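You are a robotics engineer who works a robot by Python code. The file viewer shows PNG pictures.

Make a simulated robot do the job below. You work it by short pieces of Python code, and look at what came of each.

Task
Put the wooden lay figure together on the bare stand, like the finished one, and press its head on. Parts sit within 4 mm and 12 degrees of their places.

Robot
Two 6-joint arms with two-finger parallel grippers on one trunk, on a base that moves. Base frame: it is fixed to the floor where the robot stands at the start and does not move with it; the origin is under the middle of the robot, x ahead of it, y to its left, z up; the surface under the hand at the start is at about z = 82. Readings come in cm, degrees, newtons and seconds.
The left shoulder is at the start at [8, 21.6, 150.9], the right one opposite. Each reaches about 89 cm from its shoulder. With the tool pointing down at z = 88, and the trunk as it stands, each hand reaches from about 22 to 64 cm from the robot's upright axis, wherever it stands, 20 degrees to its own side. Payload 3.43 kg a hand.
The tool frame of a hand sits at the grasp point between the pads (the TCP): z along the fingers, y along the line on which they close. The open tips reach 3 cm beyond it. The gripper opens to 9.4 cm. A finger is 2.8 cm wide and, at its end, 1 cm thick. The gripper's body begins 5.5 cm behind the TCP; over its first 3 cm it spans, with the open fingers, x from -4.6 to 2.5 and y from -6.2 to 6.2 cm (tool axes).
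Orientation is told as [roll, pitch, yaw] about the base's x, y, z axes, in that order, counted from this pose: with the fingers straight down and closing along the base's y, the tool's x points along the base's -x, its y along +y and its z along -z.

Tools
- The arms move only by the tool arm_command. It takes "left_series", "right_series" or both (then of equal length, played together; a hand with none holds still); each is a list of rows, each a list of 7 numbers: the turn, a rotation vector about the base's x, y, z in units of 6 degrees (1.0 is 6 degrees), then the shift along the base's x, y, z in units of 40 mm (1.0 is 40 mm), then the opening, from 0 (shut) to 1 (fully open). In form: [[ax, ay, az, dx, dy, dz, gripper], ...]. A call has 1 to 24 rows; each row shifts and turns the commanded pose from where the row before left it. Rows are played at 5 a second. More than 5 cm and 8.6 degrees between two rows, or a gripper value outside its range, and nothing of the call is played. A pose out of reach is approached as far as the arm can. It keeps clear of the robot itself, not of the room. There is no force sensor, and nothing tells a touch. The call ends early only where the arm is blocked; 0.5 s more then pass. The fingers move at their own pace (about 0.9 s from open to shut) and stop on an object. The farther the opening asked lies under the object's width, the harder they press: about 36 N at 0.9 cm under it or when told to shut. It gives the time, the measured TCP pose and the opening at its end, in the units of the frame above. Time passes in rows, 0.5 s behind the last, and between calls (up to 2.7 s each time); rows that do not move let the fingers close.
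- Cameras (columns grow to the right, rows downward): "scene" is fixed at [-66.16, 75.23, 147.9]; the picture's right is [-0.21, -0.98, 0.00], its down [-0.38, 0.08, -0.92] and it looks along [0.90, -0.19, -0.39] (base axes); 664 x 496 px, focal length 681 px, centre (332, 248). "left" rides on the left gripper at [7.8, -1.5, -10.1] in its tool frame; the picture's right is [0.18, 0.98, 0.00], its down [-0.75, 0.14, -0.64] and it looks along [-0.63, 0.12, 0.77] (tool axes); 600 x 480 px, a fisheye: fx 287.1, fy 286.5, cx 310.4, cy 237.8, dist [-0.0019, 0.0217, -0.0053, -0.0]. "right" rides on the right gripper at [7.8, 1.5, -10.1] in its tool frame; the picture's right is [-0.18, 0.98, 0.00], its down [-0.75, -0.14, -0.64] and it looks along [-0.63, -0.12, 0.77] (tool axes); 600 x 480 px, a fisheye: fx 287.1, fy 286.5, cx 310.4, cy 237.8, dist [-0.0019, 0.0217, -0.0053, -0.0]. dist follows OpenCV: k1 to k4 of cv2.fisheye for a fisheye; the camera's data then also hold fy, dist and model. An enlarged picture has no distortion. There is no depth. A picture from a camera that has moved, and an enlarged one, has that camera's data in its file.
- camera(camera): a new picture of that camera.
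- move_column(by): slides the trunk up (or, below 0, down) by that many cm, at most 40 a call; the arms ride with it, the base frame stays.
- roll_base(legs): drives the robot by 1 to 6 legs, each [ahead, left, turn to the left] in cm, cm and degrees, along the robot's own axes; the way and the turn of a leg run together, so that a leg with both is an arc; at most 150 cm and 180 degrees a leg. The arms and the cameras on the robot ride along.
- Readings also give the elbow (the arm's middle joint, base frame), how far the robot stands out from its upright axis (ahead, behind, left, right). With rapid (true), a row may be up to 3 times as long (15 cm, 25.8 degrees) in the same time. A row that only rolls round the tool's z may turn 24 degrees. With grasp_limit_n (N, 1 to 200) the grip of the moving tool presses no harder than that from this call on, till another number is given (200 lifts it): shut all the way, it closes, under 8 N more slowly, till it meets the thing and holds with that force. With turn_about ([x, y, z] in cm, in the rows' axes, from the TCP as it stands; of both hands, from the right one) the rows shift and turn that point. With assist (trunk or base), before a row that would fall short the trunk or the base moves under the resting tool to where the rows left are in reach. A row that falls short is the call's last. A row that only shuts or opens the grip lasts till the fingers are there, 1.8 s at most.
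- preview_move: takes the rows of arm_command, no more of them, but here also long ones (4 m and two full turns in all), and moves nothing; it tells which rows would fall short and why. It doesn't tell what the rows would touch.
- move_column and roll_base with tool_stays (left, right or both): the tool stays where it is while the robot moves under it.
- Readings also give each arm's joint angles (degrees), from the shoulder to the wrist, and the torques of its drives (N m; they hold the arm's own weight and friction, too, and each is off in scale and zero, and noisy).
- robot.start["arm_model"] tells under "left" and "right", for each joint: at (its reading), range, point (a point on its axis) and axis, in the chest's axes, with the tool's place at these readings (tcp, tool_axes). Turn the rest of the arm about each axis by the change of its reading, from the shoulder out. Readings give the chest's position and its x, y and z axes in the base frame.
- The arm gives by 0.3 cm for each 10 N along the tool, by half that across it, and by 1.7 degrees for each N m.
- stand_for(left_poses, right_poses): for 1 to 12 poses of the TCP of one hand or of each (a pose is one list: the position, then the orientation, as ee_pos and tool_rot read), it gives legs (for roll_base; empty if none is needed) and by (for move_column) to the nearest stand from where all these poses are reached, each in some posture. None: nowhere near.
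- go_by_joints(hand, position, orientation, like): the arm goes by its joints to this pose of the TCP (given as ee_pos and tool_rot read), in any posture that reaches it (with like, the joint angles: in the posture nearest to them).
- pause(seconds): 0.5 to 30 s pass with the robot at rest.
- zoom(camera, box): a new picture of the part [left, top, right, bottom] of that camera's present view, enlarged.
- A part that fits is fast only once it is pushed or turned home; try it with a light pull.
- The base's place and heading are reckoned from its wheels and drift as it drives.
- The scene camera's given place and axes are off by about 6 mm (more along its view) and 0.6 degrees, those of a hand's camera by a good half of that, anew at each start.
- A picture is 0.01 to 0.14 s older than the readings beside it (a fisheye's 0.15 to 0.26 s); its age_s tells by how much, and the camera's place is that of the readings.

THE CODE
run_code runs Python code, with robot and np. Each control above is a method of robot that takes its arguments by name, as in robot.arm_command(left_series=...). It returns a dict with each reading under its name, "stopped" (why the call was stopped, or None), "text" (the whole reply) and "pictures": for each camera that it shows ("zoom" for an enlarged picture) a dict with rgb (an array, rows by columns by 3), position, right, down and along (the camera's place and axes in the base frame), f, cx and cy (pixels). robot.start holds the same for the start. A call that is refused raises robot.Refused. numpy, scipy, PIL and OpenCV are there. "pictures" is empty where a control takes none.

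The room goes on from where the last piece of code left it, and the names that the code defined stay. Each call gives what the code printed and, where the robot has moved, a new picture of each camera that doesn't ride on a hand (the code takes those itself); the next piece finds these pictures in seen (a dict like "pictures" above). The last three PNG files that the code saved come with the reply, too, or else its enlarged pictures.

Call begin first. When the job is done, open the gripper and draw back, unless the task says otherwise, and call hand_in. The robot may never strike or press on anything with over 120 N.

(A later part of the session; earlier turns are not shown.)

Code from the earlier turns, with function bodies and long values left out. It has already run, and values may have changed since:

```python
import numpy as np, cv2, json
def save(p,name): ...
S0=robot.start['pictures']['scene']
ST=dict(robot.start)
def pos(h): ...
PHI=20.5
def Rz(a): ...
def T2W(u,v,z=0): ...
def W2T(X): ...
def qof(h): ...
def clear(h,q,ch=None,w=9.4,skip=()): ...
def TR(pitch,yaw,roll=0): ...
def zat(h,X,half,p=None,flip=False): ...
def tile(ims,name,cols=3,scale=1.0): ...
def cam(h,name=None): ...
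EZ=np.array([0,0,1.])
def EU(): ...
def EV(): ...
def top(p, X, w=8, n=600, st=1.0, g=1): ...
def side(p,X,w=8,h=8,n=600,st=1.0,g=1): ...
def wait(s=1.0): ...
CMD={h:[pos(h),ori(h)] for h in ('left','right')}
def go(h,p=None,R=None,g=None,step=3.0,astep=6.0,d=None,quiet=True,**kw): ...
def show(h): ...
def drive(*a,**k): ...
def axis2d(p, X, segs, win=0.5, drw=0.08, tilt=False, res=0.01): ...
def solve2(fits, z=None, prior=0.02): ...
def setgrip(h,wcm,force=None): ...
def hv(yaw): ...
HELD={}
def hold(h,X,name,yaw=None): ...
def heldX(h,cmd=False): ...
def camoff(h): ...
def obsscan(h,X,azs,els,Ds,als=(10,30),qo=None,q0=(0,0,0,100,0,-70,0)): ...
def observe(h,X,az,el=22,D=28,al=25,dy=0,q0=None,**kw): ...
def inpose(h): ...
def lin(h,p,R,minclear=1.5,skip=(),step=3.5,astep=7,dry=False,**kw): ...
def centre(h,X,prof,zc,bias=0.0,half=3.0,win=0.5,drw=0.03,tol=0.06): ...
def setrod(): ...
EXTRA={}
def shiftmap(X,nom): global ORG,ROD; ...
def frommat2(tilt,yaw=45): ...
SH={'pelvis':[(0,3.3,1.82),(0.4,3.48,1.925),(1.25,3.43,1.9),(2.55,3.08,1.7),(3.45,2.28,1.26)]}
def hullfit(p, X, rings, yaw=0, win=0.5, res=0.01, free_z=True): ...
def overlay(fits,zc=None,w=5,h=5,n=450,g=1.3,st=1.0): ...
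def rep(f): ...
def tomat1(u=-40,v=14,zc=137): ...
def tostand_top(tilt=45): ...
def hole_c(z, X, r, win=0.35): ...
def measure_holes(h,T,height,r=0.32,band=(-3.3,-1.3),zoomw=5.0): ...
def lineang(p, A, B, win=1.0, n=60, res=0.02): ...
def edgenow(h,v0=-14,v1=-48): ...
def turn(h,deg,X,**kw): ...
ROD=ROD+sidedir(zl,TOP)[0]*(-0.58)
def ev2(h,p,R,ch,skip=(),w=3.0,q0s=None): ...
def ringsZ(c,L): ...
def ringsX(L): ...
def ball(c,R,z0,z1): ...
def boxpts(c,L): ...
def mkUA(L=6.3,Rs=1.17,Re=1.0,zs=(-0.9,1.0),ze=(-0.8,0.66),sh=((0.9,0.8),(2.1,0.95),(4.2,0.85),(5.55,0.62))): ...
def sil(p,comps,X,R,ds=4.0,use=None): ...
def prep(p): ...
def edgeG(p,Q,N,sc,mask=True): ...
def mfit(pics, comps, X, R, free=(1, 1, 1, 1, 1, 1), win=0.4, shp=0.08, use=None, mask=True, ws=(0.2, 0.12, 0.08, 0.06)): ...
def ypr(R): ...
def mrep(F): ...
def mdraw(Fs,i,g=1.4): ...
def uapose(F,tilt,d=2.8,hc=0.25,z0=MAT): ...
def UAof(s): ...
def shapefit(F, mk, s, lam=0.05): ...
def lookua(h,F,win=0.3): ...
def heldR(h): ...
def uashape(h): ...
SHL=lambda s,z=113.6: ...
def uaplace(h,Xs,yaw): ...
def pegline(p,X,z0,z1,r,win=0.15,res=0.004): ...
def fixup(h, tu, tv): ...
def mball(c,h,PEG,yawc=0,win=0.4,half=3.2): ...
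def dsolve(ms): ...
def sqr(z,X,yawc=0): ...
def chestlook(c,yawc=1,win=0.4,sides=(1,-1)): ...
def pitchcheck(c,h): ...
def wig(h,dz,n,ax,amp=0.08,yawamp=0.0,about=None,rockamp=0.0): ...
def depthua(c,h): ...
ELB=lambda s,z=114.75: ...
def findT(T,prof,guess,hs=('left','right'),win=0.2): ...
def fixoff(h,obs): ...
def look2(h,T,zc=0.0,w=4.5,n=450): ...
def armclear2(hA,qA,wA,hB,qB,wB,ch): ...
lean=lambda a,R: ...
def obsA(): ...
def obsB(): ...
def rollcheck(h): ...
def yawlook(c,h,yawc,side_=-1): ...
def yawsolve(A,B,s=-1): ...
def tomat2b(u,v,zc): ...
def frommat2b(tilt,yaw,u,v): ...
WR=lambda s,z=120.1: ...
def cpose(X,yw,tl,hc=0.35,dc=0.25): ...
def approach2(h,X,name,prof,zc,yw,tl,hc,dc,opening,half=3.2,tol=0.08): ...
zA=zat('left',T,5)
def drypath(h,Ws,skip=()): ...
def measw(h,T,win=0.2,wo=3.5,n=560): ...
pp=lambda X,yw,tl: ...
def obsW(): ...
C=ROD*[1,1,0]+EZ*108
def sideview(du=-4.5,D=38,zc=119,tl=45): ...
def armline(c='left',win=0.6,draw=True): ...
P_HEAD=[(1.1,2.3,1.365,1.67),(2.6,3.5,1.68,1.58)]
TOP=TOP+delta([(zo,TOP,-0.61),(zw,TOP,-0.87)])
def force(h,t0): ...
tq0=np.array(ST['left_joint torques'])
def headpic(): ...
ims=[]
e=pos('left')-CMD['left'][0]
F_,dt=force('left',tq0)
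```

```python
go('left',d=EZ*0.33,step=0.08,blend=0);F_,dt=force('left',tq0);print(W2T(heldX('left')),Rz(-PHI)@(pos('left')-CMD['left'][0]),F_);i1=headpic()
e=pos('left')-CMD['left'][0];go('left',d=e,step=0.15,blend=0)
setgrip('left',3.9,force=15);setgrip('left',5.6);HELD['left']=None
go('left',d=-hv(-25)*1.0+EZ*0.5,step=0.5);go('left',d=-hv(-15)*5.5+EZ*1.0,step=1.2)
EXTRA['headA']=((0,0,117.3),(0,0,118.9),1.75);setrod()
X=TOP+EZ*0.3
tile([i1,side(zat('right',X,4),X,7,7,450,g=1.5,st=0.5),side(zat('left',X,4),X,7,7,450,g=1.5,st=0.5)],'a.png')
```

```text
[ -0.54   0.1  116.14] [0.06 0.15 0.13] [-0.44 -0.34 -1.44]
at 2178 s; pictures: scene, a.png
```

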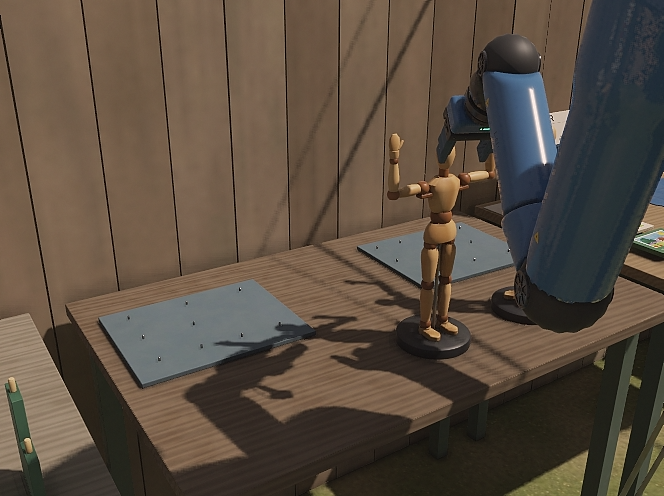

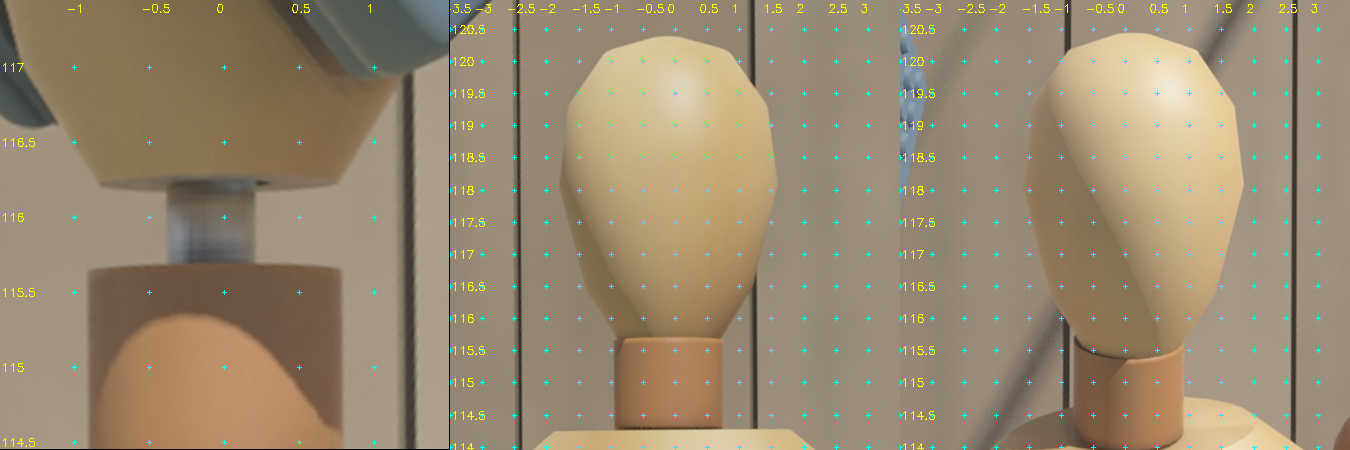

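```python
X0=TOP.copy();X0[2]=115.7
fs=[hullfit(zat(c,X0+EZ*2.3,3.8),X0,SH['head']) for c in ('right','left')];print([rep(f) for f in fs])
Xd=solve2(fs,2.4);print(W2T(Xd))
p,R=cpose(Xd,-25,45,0.7,0.1)
lin('left',p-hv(-25)*2.5+EZ*0.3,R,skip=('headA','rod','neckA'),step=1.2);lin('left',p,R,skip=('headA','rod','neckA'),step=0.8,blend=0)
for k in range(5):
    f,Xd,y=centre('left',Xd,P_HEAD,2.3,0,3.8,win=0.4);print('y',round(y,3),round(f['s'],2))
    if abs(y)<0.06 or k==4: break
    go('left',d=R[:,1]*y*0.6,blend=0)
tile([overlay([f],118,7,7,500,g=1.5,st=0.5),side(zat('right',X0+EZ*2,4),X0+EZ*2,7,7,500,g=1.5,st=0.5)],'a.png')
```

```text
['dc -0.12 c0 -0.10 dz -0.05 tilt -0.3 dr -0.01 good 0.88', 'dc 0.11 c0 0.10 dz -0.01 tilt 0.4 dr 0.02 good 0.96']
[ -0.67   0.07 115.7 ]
y -0.103 0.18
y 0.089 0.2
y 0.005 0.22
at 2184 s; pictures: scene, a.png
```

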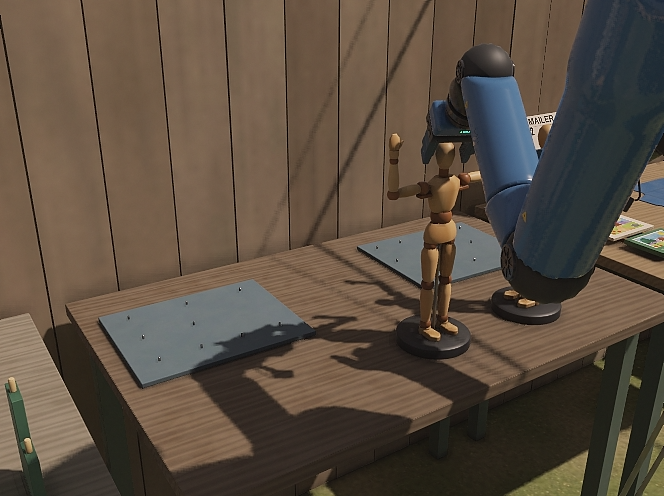

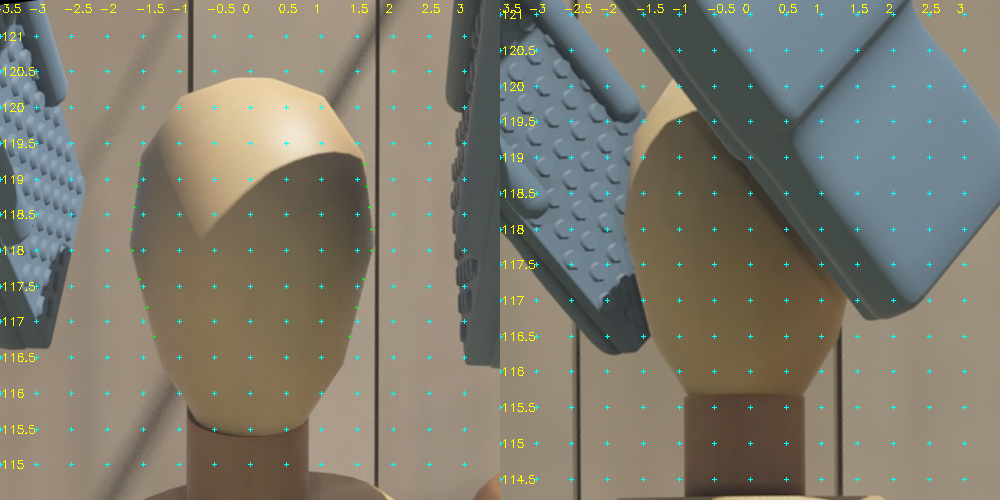

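```python
tq0=np.array(ST['left_joint torques']);ims=[]
setgrip('left',4.0);print(setgrip('left',0,force=6));print(setgrip('left',0,force=25));hold('left',Xd,'head')
P0=pos('left').copy();C0=CMD['left'][0].copy();print('closed',Rz(-PHI)@(P0-C0),force('left',tq0)[0]);ims.append(headpic())
for k in range(3):
    go('left',d=-EZ*0.27+hv(-5)*0.07,step=0.08,blend=0);F_,dt=force('left',tq0);print(k,Rz(-PHI)@(pos('left')-P0),Rz(-PHI)@(pos('left')-CMD['left'][0]),F_)
    if np.hypot(F_[0],F_[1])>7 or F_[2]<-15: break
wait(1.0);ims.append(headpic())
go('left',C0-EZ*0.08,step=0.12,blend=0);print('unloaded',Rz(-PHI)@(pos('left')-P0),force('left',tq0)[0]);ims.append(headpic())
tile(ims,'a.png')
```

```text
3.23
3.13
closed [-0.03  0.06  0.08] [-0.55  0.17 -0.9 ]
0 [0.01 0.03 0.05] [-0.09  0.1   0.4 ] [ 0.3   0.92 -7.77]
1 [0.01 0.03 0.04] [-0.16  0.1   0.66] [  1.75  -0.54 -11.33]
2 [0.01 0.02 0.02] [-0.24  0.1   0.91] [  0.97  -0.19 -16.38]
unloaded [ 0.07 -0.04  0.07] [ 0.91 -0.95 -4.76]
at 2199 s; pictures: scene, a.png
```

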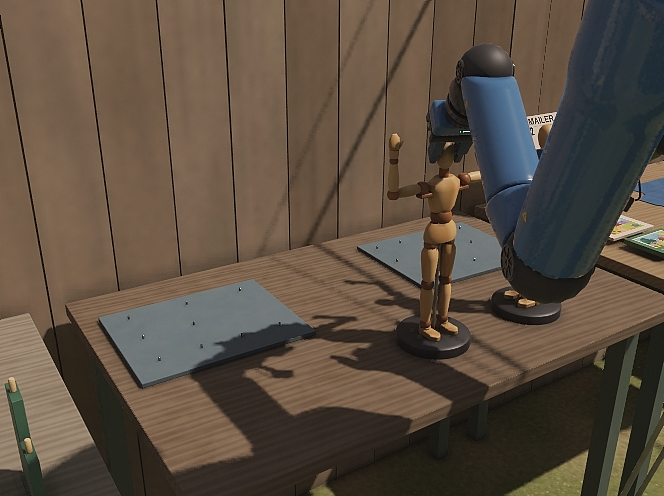

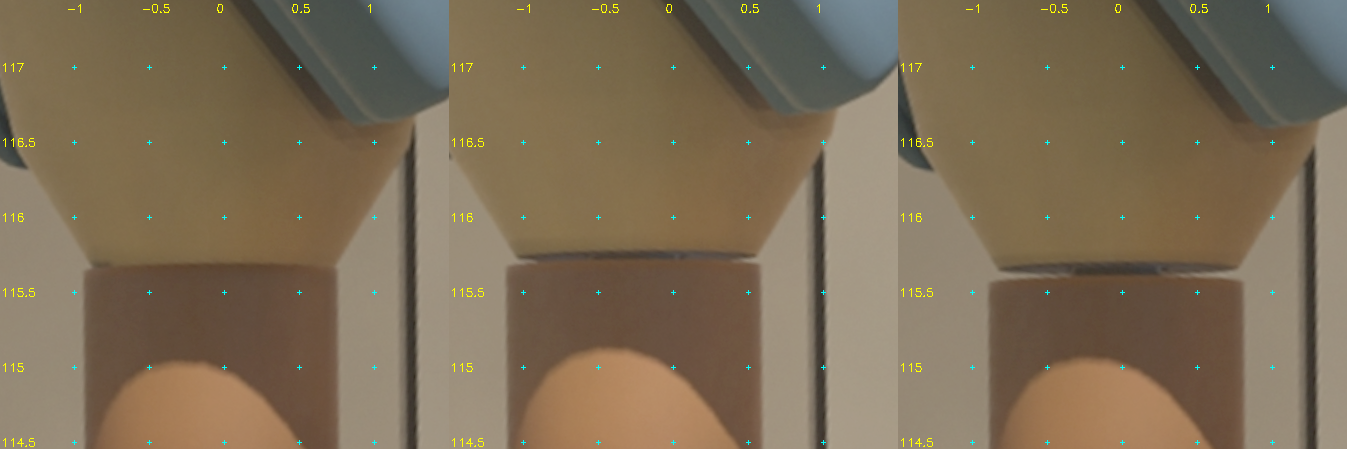

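```python
go('left',d=EZ*0.1,step=0.1,blend=0);print(force('left',tq0)[0])
setgrip('left',3.9,force=15);setgrip('left',5.8);HELD['left']=None
i1=headpic()
go('left',d=-hv(-25)*1.0+EZ*0.5,step=0.5);go('left',d=-hv(-15)*6+EZ*1.0,step=1.2)
wait(2.0);i2=headpic()
X=TOP+EZ*0.3
tile([i1,i2,side(zat('right',X,4),X,7,7,450,g=1.5,st=0.5)],'a.png')
```

```text
[ 1.93 -1.7  -3.25]
at 2209 s; pictures: scene, a.png
```

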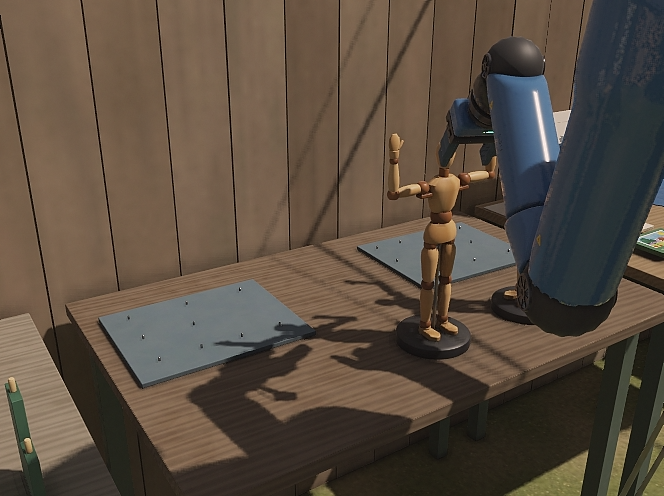

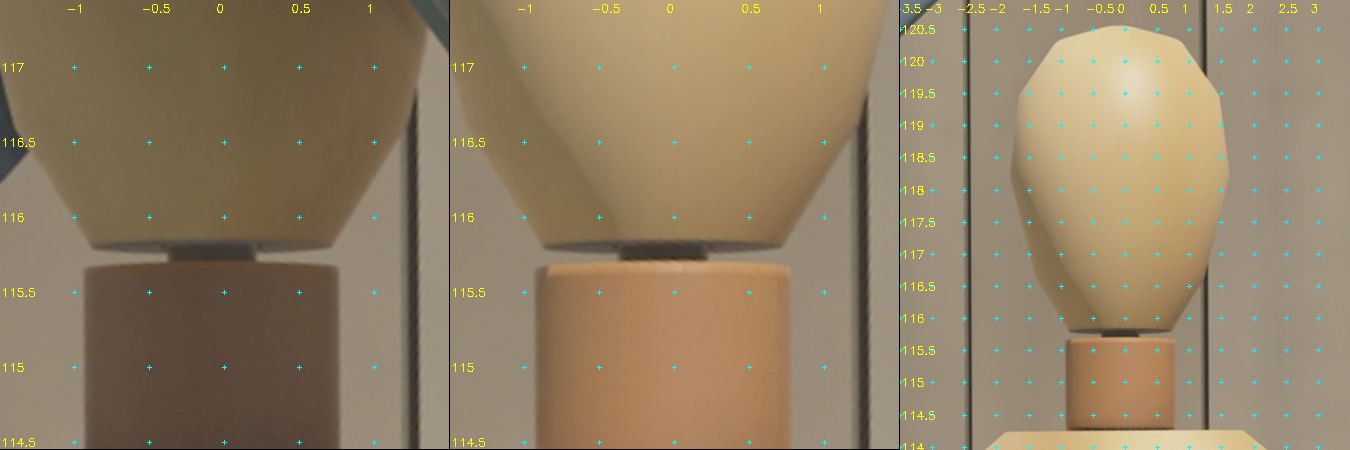

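```python
lin('left',T2W(-16,9,119),TR(45,-20));lin('left',T2W(-16,22,112),TR(45,-30));lin('left',T2W(-6,30,113),TR(45,-55))
p,R=sideview(du=-5.5);print(lin('left',p,R,dry=True));lin('left',p,R)
def armline2(c='left',win=0.6):
    z=zat(c,ROD*[1,1,0]+EZ*116.5,9);B=ROD*[1,1,0];out={};ims=[]
    items={'wL':(B+EV()*11.1+EZ*118.55,[(-0.2,0.2,0.73,0.73),(-1.6,-0.6,0.78,0.66)]),'eL':(B+EV()*10.9+EZ*112.8,[(-0.2,0.2,1.0,1.0)]),
           'wR':(B-EV()*11.1+EZ*118.55,[(-0.2,0.2,0.73,0.73),(1.1,1.8,0.79,0.79),(-1.6,-0.6,0.78,0.66)]),'rod':(B+EZ*117.15,[(-2.6,-1.55,0.83,0.83)])}
    for k,(X,prof) in items.items():
        f=axis2d(z,X,prof,win=win,drw=0.03);Y=X+f['e']*f['dc'];C=z['position'];t=((X-C)@EV())/((Y-C)@EV());out[k]=W2T(C+(Y-C)*t)[0]
        ims.append(overlay([f],X[2]-0.5,4,4,300,g=1.4,st=0.5));print(k,'u %.2f s %.2f dr %.2f'%(out[k],f['s'],f['dr']))
    print('arms yaw %.2f  L %.2f R %.2f'%(np.degrees((out['wR']-out['wL'])/22.2),np.degrees((out['rod']-out['wL'])/11.1),np.degrees((out['wR']-out['rod'])/11.1)))
    return z,ims,out
p,R=sideview(du=-9);lin('left',p,R)
z,ims,out=armline2();print(edgenow('left'),edgenow('left',5,-40))
tile(ims,'a.png',cols=4)
C=ROD*[1,1,0]+EZ*104
observe('right',C,8,12,36,14,q0=(-20,-28,0,132,-15,-50,15))
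zf=zat('right',C,22);save(dict(rgb=side(zf,C,30,44,1100,g=1.3,st=2)),'b.png')
```

```text
Traceback (most recent call last):
  File "code267", line 2, in <module>
    p,R=sideview(du=-5.5);print(lin('left',p,R,dry=True));lin('left',p,R)
                                ~~~^^^^^^^^^^^^^^^^^^^^^
  File "code65", line 11, in lin
    if e>0.05: raise RuntimeError('unreachable at %.2f %s %.2f'%(s,q,e))
               ^^^^^^^^^^^^^^^^^^^^^^^^^^^^^^^^^^^^^^^^^^^^^^^^^^^^^^^^^
RuntimeError: unreachable at 0.80 [  18.87   24.39    0.     93.68   51.19 -115.    -75.59] 0.56
at 2214 s; pictures: scene
```

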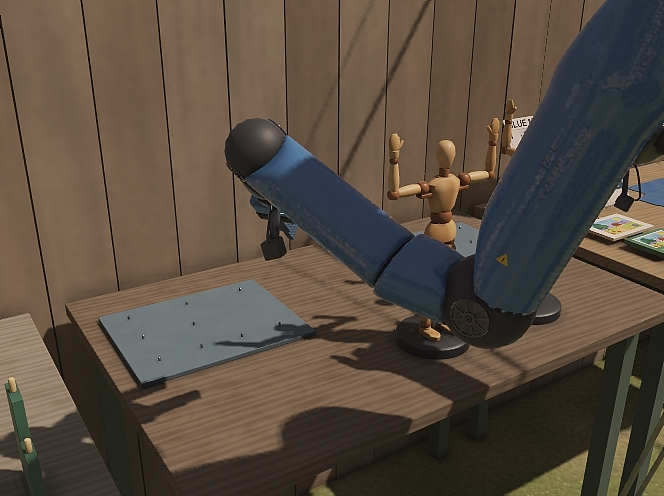

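```python
def armline2(c='left',win=0.6):
    z=zat(c,ROD*[1,1,0]+EZ*116.5,9);B=ROD*[1,1,0];out={};ims=[]
    items={'wL':(B+EV()*11.1+EZ*118.55,[(-0.2,0.2,0.73,0.73),(-1.6,-0.6,0.78,0.66)]),'eL':(B+EV()*10.9+EZ*112.8,[(-0.2,0.2,1.0,1.0)]),
           'wR':(B-EV()*11.1+EZ*118.55,[(-0.2,0.2,0.73,0.73),(1.1,1.8,0.79,0.79),(-1.6,-0.6,0.78,0.66)]),'rod':(B+EZ*117.15,[(-2.6,-1.55,0.83,0.83)])}
    for k,(X,prof) in items.items():
        f=axis2d(z,X,prof,win=win,drw=0.03);Y=X+f['e']*f['dc'];C=z['position'];t=((X-C)@EV())/((Y-C)@EV());out[k]=W2T(C+(Y-C)*t)[0]
        ims.append(overlay([f],X[2]-0.5,4,4,300,g=1.4,st=0.5));print(k,'u %.2f s %.2f dr %.2f'%(out[k],f['s'],f['dr']))
    print('arms yaw %.2f  L %.2f R %.2f'%(np.degrees((out['wR']-out['wL'])/22.2),np.degrees((out['rod']-out['wL'])/11.1),np.degrees((out['wR']-out['rod'])/11.1)))
    return z,ims,out
R=TR(54,-76);C=ROD*[1,1,0]-EU()*10+EV()*37+EZ*116;p=C-R@camoff('left');print(lin('left',p,R,dry=True));lin('left',p,R)
z,ims,out=armline2();print(edgenow('left'),edgenow('left',5,-40))
tile(ims,'a.png',cols=4)
C=ROD*[1,1,0]+EZ*104
obsscan('right',C,(8,),(12,),(36,),(14,),q0=(-20,-28,0,132,-15,-50,15))
observe('right',C,8,12,36,14,q0=(-20,-28,0,132,-15,-50,15))
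zf=cam('right');save(dict(rgb=side(zf,C,30,44,1100,g=1.3,st=2)),'b.png')
```

```text
((11.1, 'uaL/finger'), array([  20.7 ,   19.15,    0.  ,   97.64,   59.03, -110.44,  -71.11]))
wL u -0.93 s 0.28 dr 0.00
eL u -0.87 s 0.23 dr 0.01
wR u -0.90 s 0.12 dr 0.00
rod u -0.74 s 0.23 dr 0.00
arms yaw 0.08  L 0.98 R -0.82
((0.22, -0.18, 1.0), (-0.19, -0.3, 0.53)) ((0.28, -0.25, 0.93), (-0.03, -0.33, 0.6))
8 12 36 14 [-44. -31.   0. 138. -40. -55.  43.] (12.9, 'figh1/finger')
at 2218 s; pictures: scene, a.png, b.png
```

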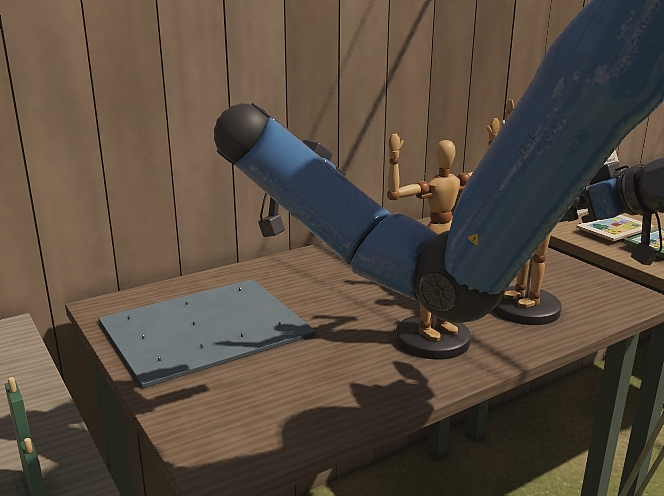

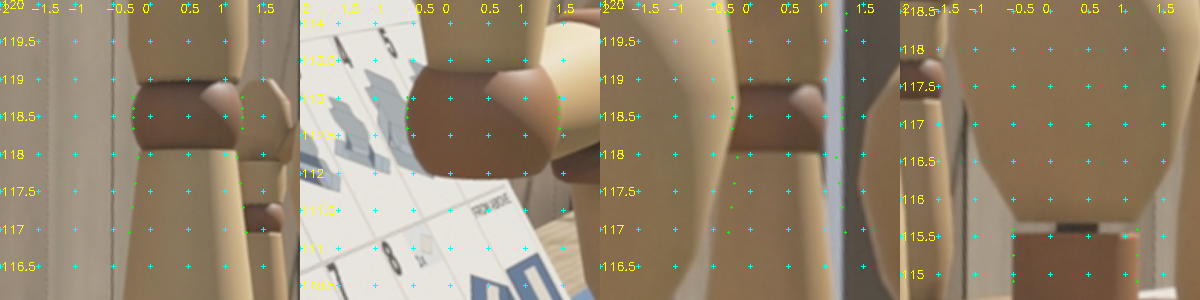

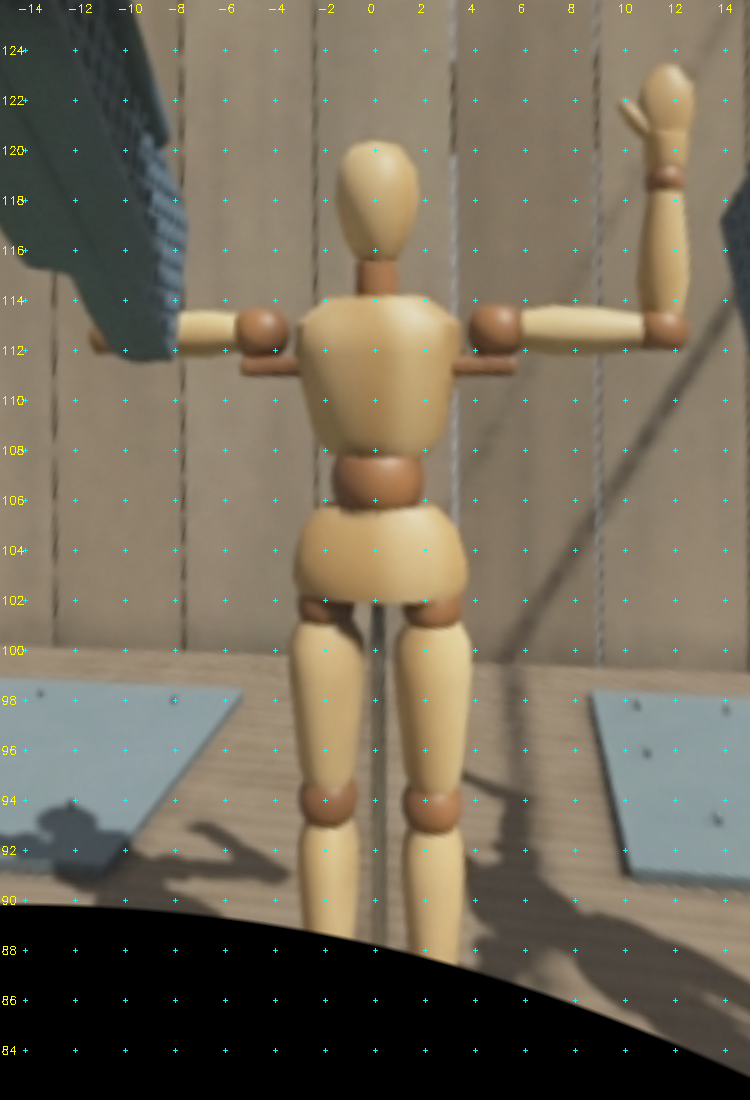

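```python
shiftmap(T2W(-0.68,0.05,100),(-0.4,0.1))
lin('right',T2W(-24,-8,110),TR(60,10))
# level view of the finished figure from in front of the new one
R=TR(62,-72);C=T2W(-13,14,115.5);p=C-R@camoff('left')
lin('left',T2W(-14,20,116),TR(58,-70));print(lin('left',p,R,dry=True));lin('left',p,R)
FN=T2W(-1.4,-23.8,115.5)
zA=zat('left',FN,15);zAn=zat('left',FN,3.0)
R=TR(62,-55);C=T2W(-28,4,115.5);p=C-R@camoff('left');print(lin('left',p,R,dry=True,))
tile([side(zA,FN,28,18,700,g=1.3),side(zAn,FN,5,5,700,g=1.5,st=0.5)],'a.png')
```

```text
map shifted [-0.28 -0.05  0.  ]
((1.0, 'headA/finger'), array([ -7.88,   9.63,   0.  , 108.98,  53.1 , -83.49, -52.64]))
Traceback (most recent call last):
  File "code269", line 5, in <module>
    lin('left',T2W(-14,20,116),TR(58,-70));print(lin('left',p,R,dry=True));lin('left',p,R)
                                                                           ~~~^^^^^^^^^^^^
  File "code65", line 14, in lin
    if c[0]<minclear: raise RuntimeError('too close %s'%(c,))
                      ^^^^^^^^^^^^^^^^^^^^^^^^^^^^^^^^^^^^^^^
RuntimeError: too close (1.0, 'headA/finger')
at 2221 s; pictures: scene
```

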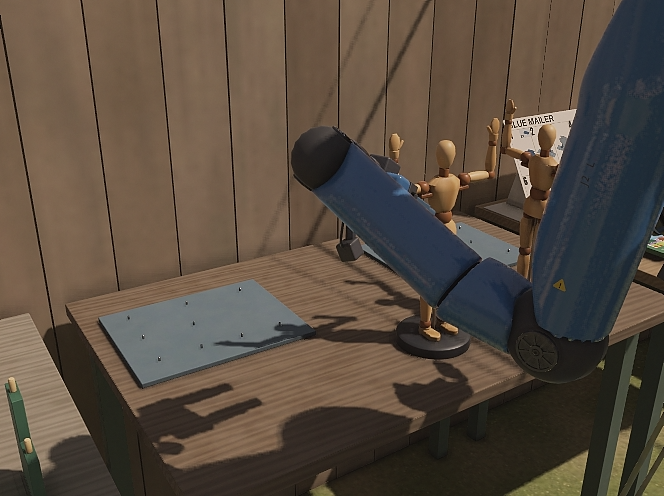

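```python
FN=T2W(-1.4,-23.8,115.5);zF=[]
setgrip('left',9.4)
for C,yw in ((T2W(-21,13,115.5),-68),(T2W(-32,2,115.5),-45)):
    R=TR(58,yw);p=C-R@camoff('left');print(lin('left',p,R,dry=True));lin('left',p,R,minclear=3)
    zF.append((zat('left',FN,13),zat('left',FN,3.2)))
tile([side(zF[0][0],FN,26,18,600,g=1.3),side(zF[0][1],FN,5,5,600,g=1.5,st=0.5),side(zF[1][0],FN,26,18,600,g=1.3),side(zF[1][1],FN,5,5,600,g=1.5,st=0.5)],'a.png',cols=2)
```

```text
((5.1, 'arm:finger/finger'), array([-13.14,  -1.5 ,   0.  , 123.21,  44.44, -82.14, -44.61]))
((-1.0, 'arm:body/body'), array([-46.15, -10.6 ,   0.  , 132.28,  -1.09, -63.67,   1.1 ]))
Traceback (most recent call last):
  File "code270", line 4, in <module>
    R=TR(58,yw);p=C-R@camoff('left');print(lin('left',p,R,dry=True));lin('left',p,R,minclear=3)
                                                                     ~~~^^^^^^^^^^^^^^^^^^^^^^^
  File "code65", line 14, in lin
    if c[0]<minclear: raise RuntimeError('too close %s'%(c,))
                      ^^^^^^^^^^^^^^^^^^^^^^^^^^^^^^^^^^^^^^^
RuntimeError: too close (-1.0, 'arm:body/body')
at 2225 s; pictures: scene, 3644_zoom.png, 3646_zoom.png
```

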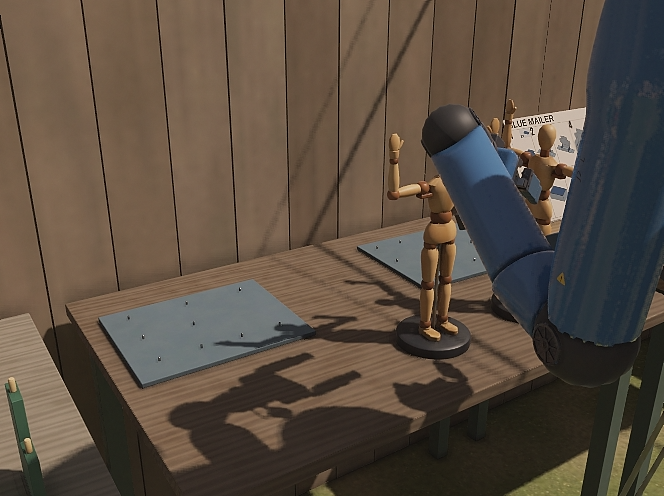

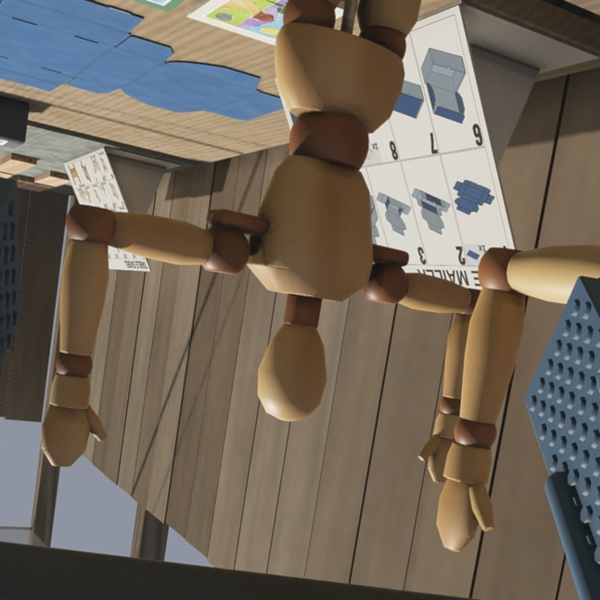

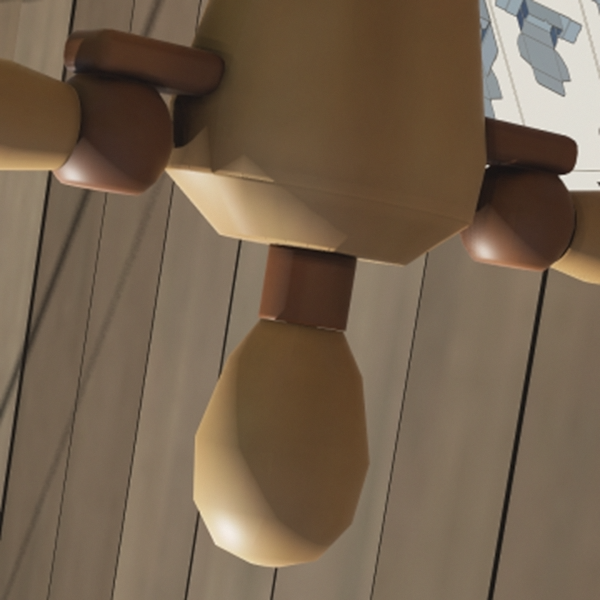

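```python
WB=dict(b=ball((0,0,0),0.74,-0.44,0.45),cuff=ringsZ((0,0,0.46),[(0,.66),(0.55,.79),(1.3,.79)]),arm=ringsZ((0,0,-5.1),[(2.6,.87),(4.64,.63)]))
EB=dict(b=ball((0,0,0),1.0,-0.74,0.72),arm=ringsZ((0,0,0.73),[(0,.76),(1.25,.94),(2.6,.87)]))
HD=dict(h=ringsZ((0,0,0),[(z,a) for z,a,b in SH['head']]))
def rays(p,comp,X,win=0.5):
    G=mfit([p],comp,X,np.eye(3),free=(0,)*6,shp=1,win=win);sc=((X-p['position'])@p['along'])/np.linalg.norm(X-p['position'])
    Y=X+(p['right']*G['sh'][0][0]+p['down']*G['sh'][0][1])*sc;d=Y-p['position'];return p['position'],d/np.linalg.norm(d),G
def onplane(C,d,X,n): return C+d*((X-C)@n)/(d@n)
z=zF[0][0];a=hv(-4.8);n=hv(85.2);F0=T2W(-1.4,-23.8,0);Gs=[];res={}
for k,comp,X in (('head',HD,F0+EZ*115.85),('wN',WB,F0-a*10.87+EZ*118.85),('eN',EB,F0-a*10.87+EZ*113.05),('wF',WB,F0+a*10.87+EZ*118.85)):
    C,d,G=rays(z,comp,X,0.7);Y=onplane(C,d,F0,n);res[k]=Y;Gs.append(G);print('finished',k,'s %.2f z %.2f'%((Y-F0)@a,Y[2]),G['good'])
imF=mdraw(Gs,0)
lin('left',T2W(-18,26,112),TR(50,-35))
views=[]
for az in (0,22):
    observe('right',ROD*[1,1,0]+EZ*116.5,az,-3,33,42,q0=(-40 if az==0 else -8,-22,0,135,-30 if az==0 else 20,-60,30 if az==0 else -20));views.append(zat('right',ROD*[1,1,0]+EZ*117,13.5))
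B=ROD*[1,1,0];GN=[[],[]]
for k,comp,X in (('head',HD,B+EZ*115.8),('wL',WB,B+EV()*11.05+EZ*118.55),('eL',EB,B+EV()*10.9+EZ*112.75),('wR',WB,B-EV()*11.05+EZ*118.55),('eR',EB,B-EV()*10.9+EZ*112.75)):
    o=[]
    for i,v in enumerate(views):
        C,d,G=rays(v,comp,X,0.5);Y=onplane(C,d,B,hv(0.4));GN[i].append(G);o.append('v %.2f z %.2f %s'%((Y-B)@EV(),Y[2],G['good']))
    print('new',k,o)
tile([imF,mdraw(GN[0],0),mdraw(GN[1],0)],'a.png')
```

```text
finished head s 0.01 z 115.78 [0.54]
finished wN s -10.60 z 118.85 [0.56]
finished eN s -10.60 z 113.22 [0.68]
finished wF s 10.60 z 118.89 [0.4]
new head ['v 0.29 z 115.75 [0.8]', 'v 0.22 z 115.63 [0.72]']
new wL ['v 11.02 z 118.54 [0.0]', 'v 10.81 z 118.62 [0.02]']
new eL ['v 10.88 z 112.76 [0.0]', 'v 10.84 z 112.75 [0.0]']
new wR ['v -10.72 z 118.62 [0.61]', 'v -10.85 z 118.58 [0.5]']
new eR ['v -10.65 z 112.95 [0.67]', 'v -10.80 z 112.85 [0.66]']
at 2231 s; pictures: scene, a.png
```

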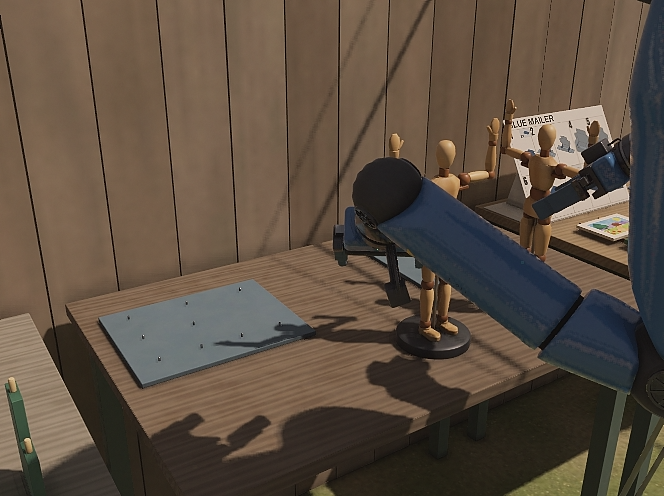

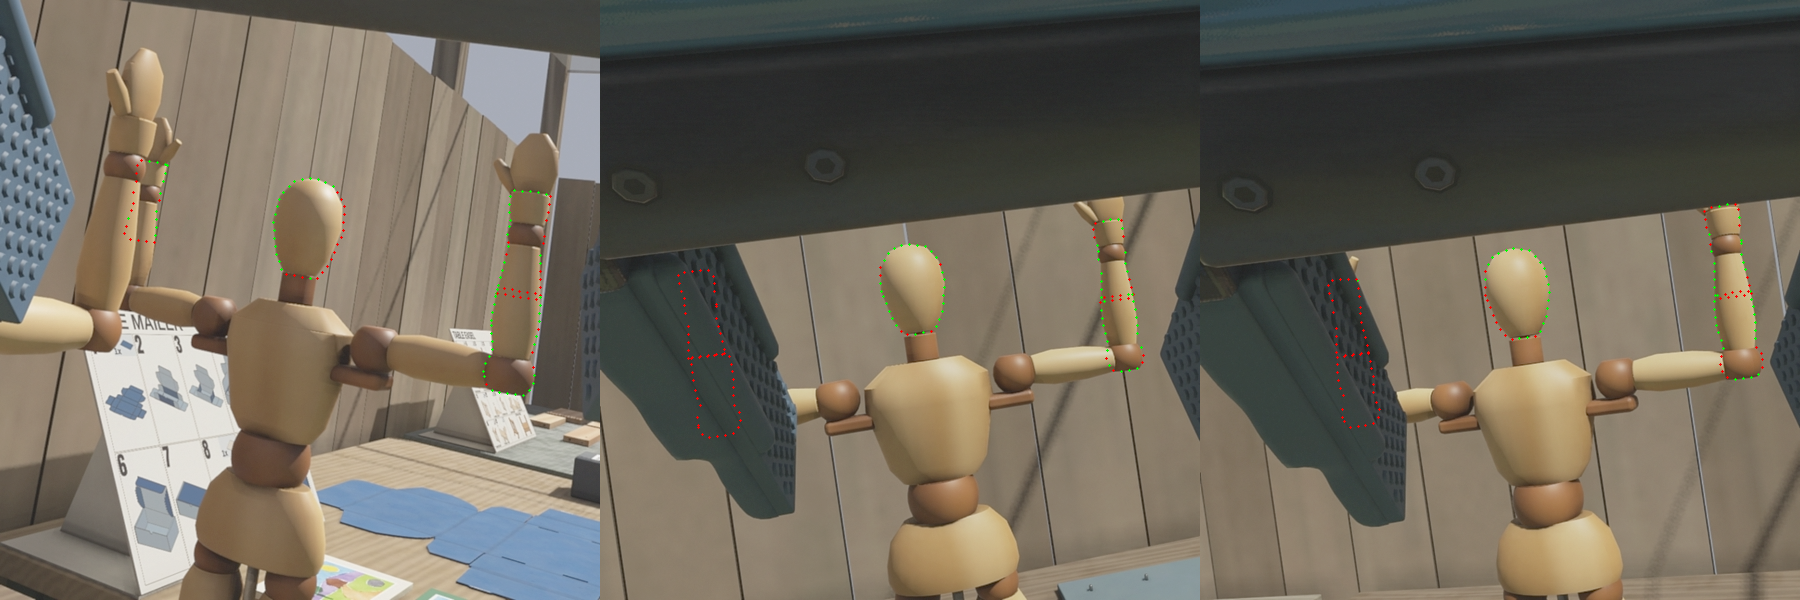

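```python
observe('right',ROD*[1,1,0]+EZ*116.5+EV()*5.5,4,-3,31,33,dy=4,q0=(-40,-18,0,130,-30,-60,30));v=zat('right',ROD*[1,1,0]+EZ*117+EV()*5.5,9)
B=ROD*[1,1,0];GN=[]
for k,comp,X in (('head',HD,B+EZ*115.8),('wL',WB,B+EV()*11.05+EZ*118.55),('eL',EB,B+EV()*10.9+EZ*112.75)):
    C,d,G=rays(v,comp,X,0.5);Y=onplane(C,d,B,hv(0.4));GN.append(G);print('new',k,'v %.2f z %.2f %s'%((Y-B)@EV(),Y[2],G['good']))
C=ROD*[1,1,0]+EZ*93
obsscan('right',C,(5,),(25,),(30,),(25,),q0=(-20,-10,0,110,-10,-60,10))
observe('right',C,5,25,30,25,q0=(-20,-10,0,110,-10,-60,10))
zl_=zat('right',C,12);zf_=zat('right',ROD*[1,1,0]+EZ*85.5-EU()*1.2,6.5)
tile([mdraw(GN,0),side(zl_,C,16,22,600,g=1.3,st=2),top(zf_,ROD*[1,1,0]+EZ*85-EU()*1.2,12,600,g=1.4)],'a.png')
```

```text
new head v 0.14 z 115.84 [0.73]
new wL v 11.11 z 118.64 [0.47]
new eL v 11.03 z 112.90 [0.71]
5 25 30 25 [-31. -12.   0. 116. -17. -68.  27.] (10.4, 'pelvisA/finger')
at 2234 s; pictures: scene, a.png
```

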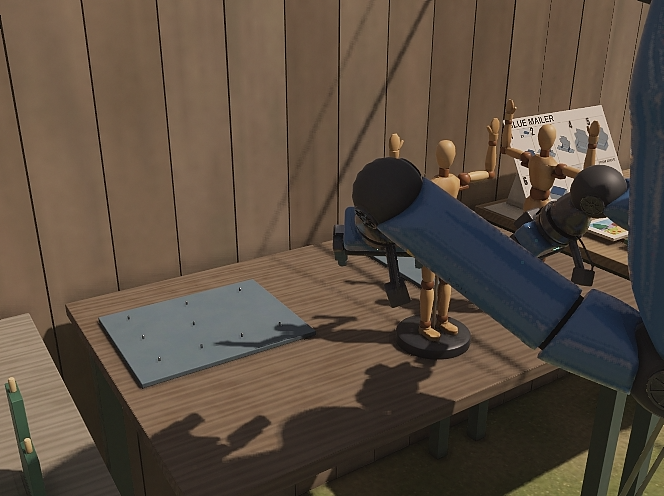

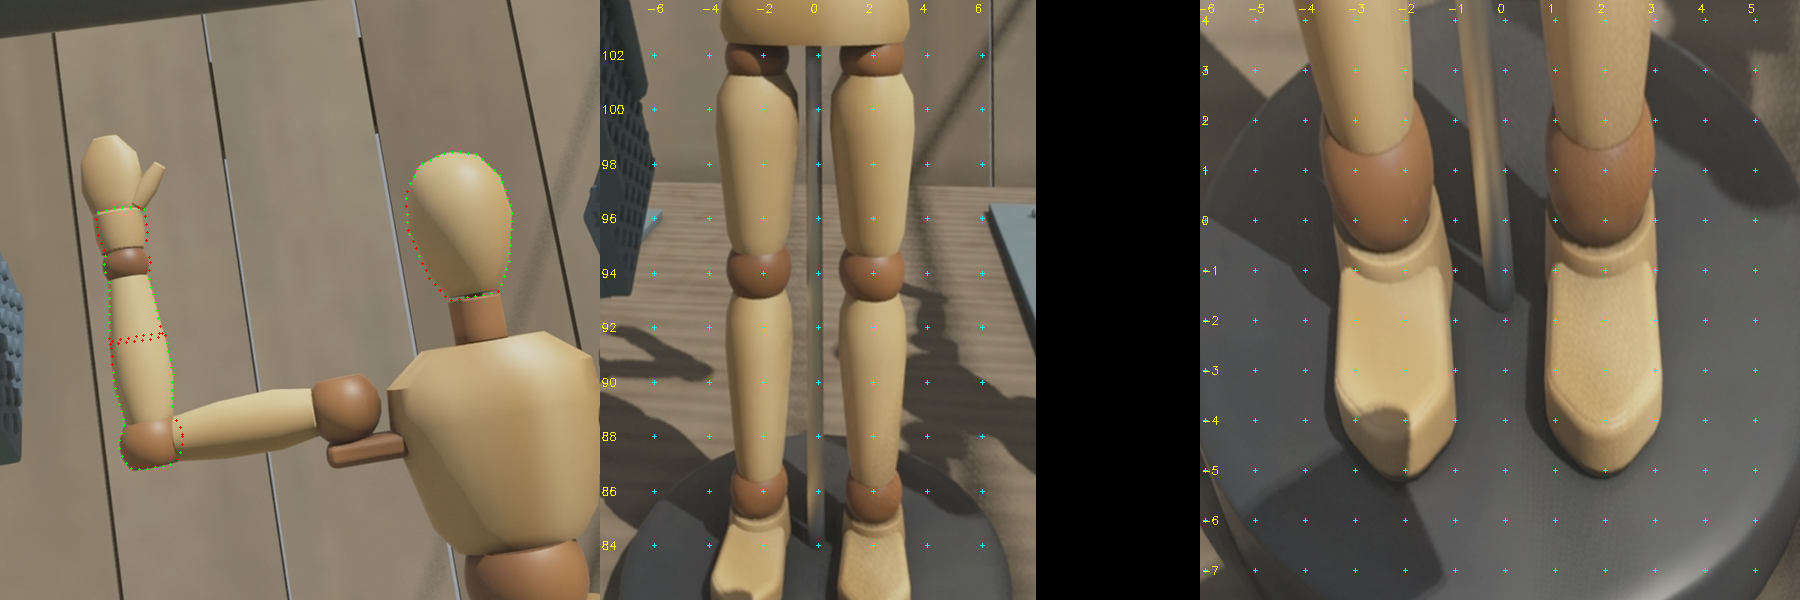

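```python
observe('right',ROD*[1,1,0]+EZ*108,3,0,25,25,q0=(-30,-12,0,120,-25,-60,30))
B=ROD*[1,1,0]
za=zat('right',B+EZ*107,3.2);zb=zat('right',B+EZ*112.5,7)
tile([side(za,B+EZ*107,6,5,600,g=1.5,st=0.5),side(zb,B+EZ*112.5,14,8,600,g=1.5)],'a.png')
```

```text
at 2236 s; pictures: scene
```

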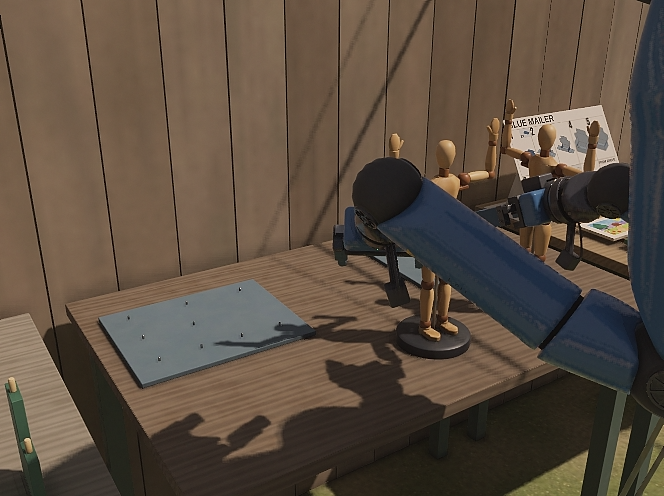

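```python
tile([side(za,B+EZ*107,6,5,600,g=1.5,st=0.5)],'c.png');tile([side(zb,B+EZ*112.5,14,8,600,g=1.5)],'d.png')
```

```text
at 2236 s; pictures: c.png, d.png
```

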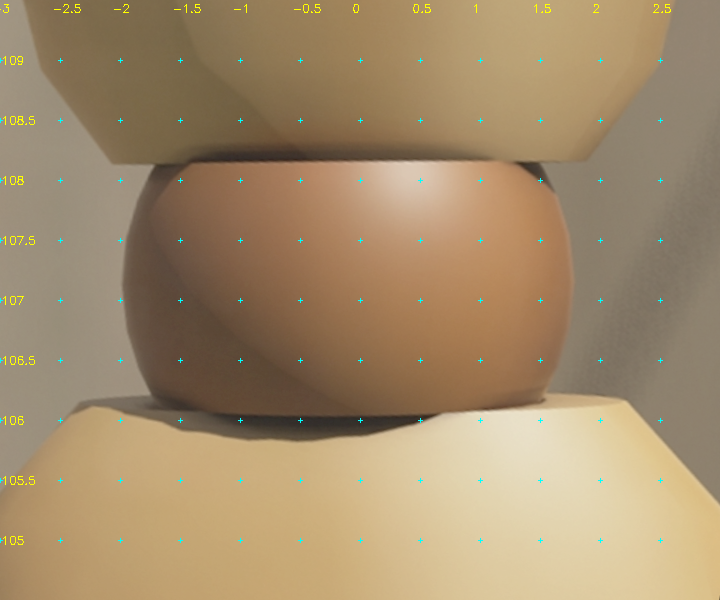

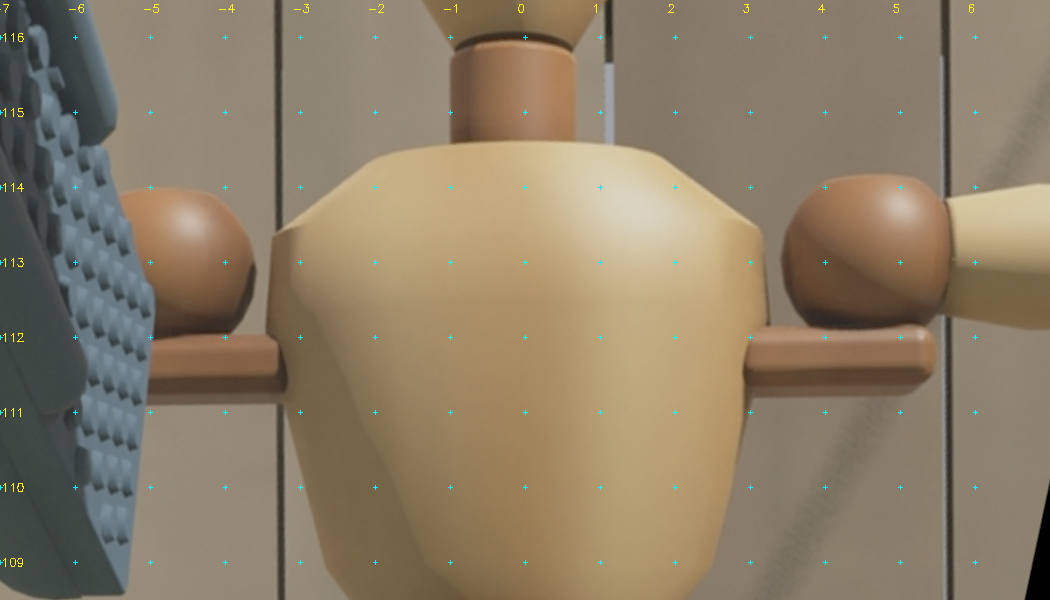

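```python
lin('right',T2W(-24,-8,106),TR(50,20));lin('right',*inpose('right'))
lin('left',T2W(-24,24,105),TR(35,-25))
setgrip('left',9.4);setgrip('right',9.4)
drive(-70,0)
wait(3.0)
show('left');show('right');print(clear('left',qof('left')),clear('right',qof('right')))
s=robot.zoom(camera='scene',box=[350,90,650,370])['pictures']['zoom'];save(s,'e.png')
s2=robot.camera(camera='scene')['pictures']['scene']
zh=zat('left',ROD*[1,1,0]+EZ*116.5,4)
tile([S0['rgb'],s2['rgb']],'f.png')
```

```text
drive [[-9.9, -3.4, 0.0]] (15.6, 'figarms/body')
base at [-70.58  -0.31 150.48] 20.694855209458808
left T [-34.3   20.48 105.07] rpy [0.2, -35.2, -25.0] w 9.38 j [12.4, -28.4, 0.0, 134.0, 21.0, -77.1, -37.0]
right T [-43.12 -15.02 102.95] rpy [0.2, -22.1, 44.9] w 9.4 j [-4.1, -35.9, 0.0, 137.7, 14.4, -84.9, -39.8]
(23.9, 'table/finger') (24.0, 'figh1/body')
at 2249 s; pictures: scene, e.png, f.png
```

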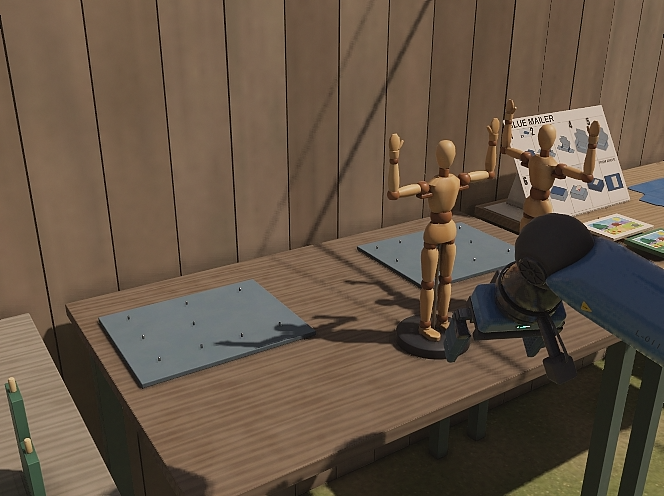

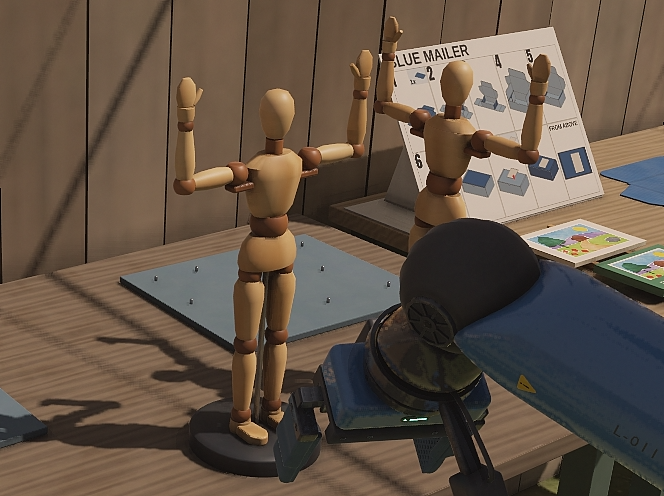

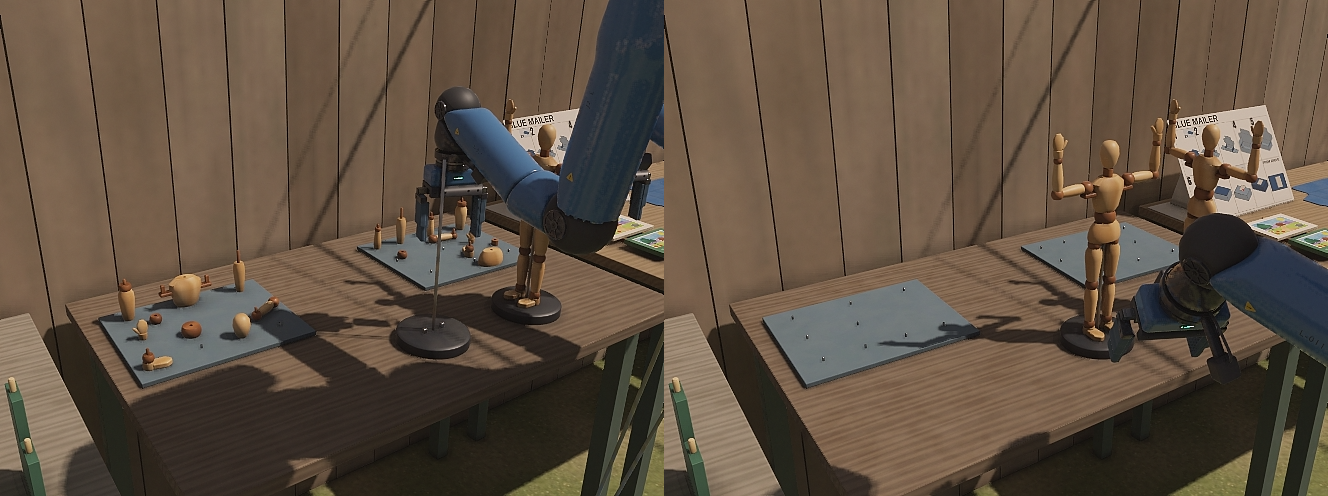

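Request:
hand_in()

```text
Handed in.
```

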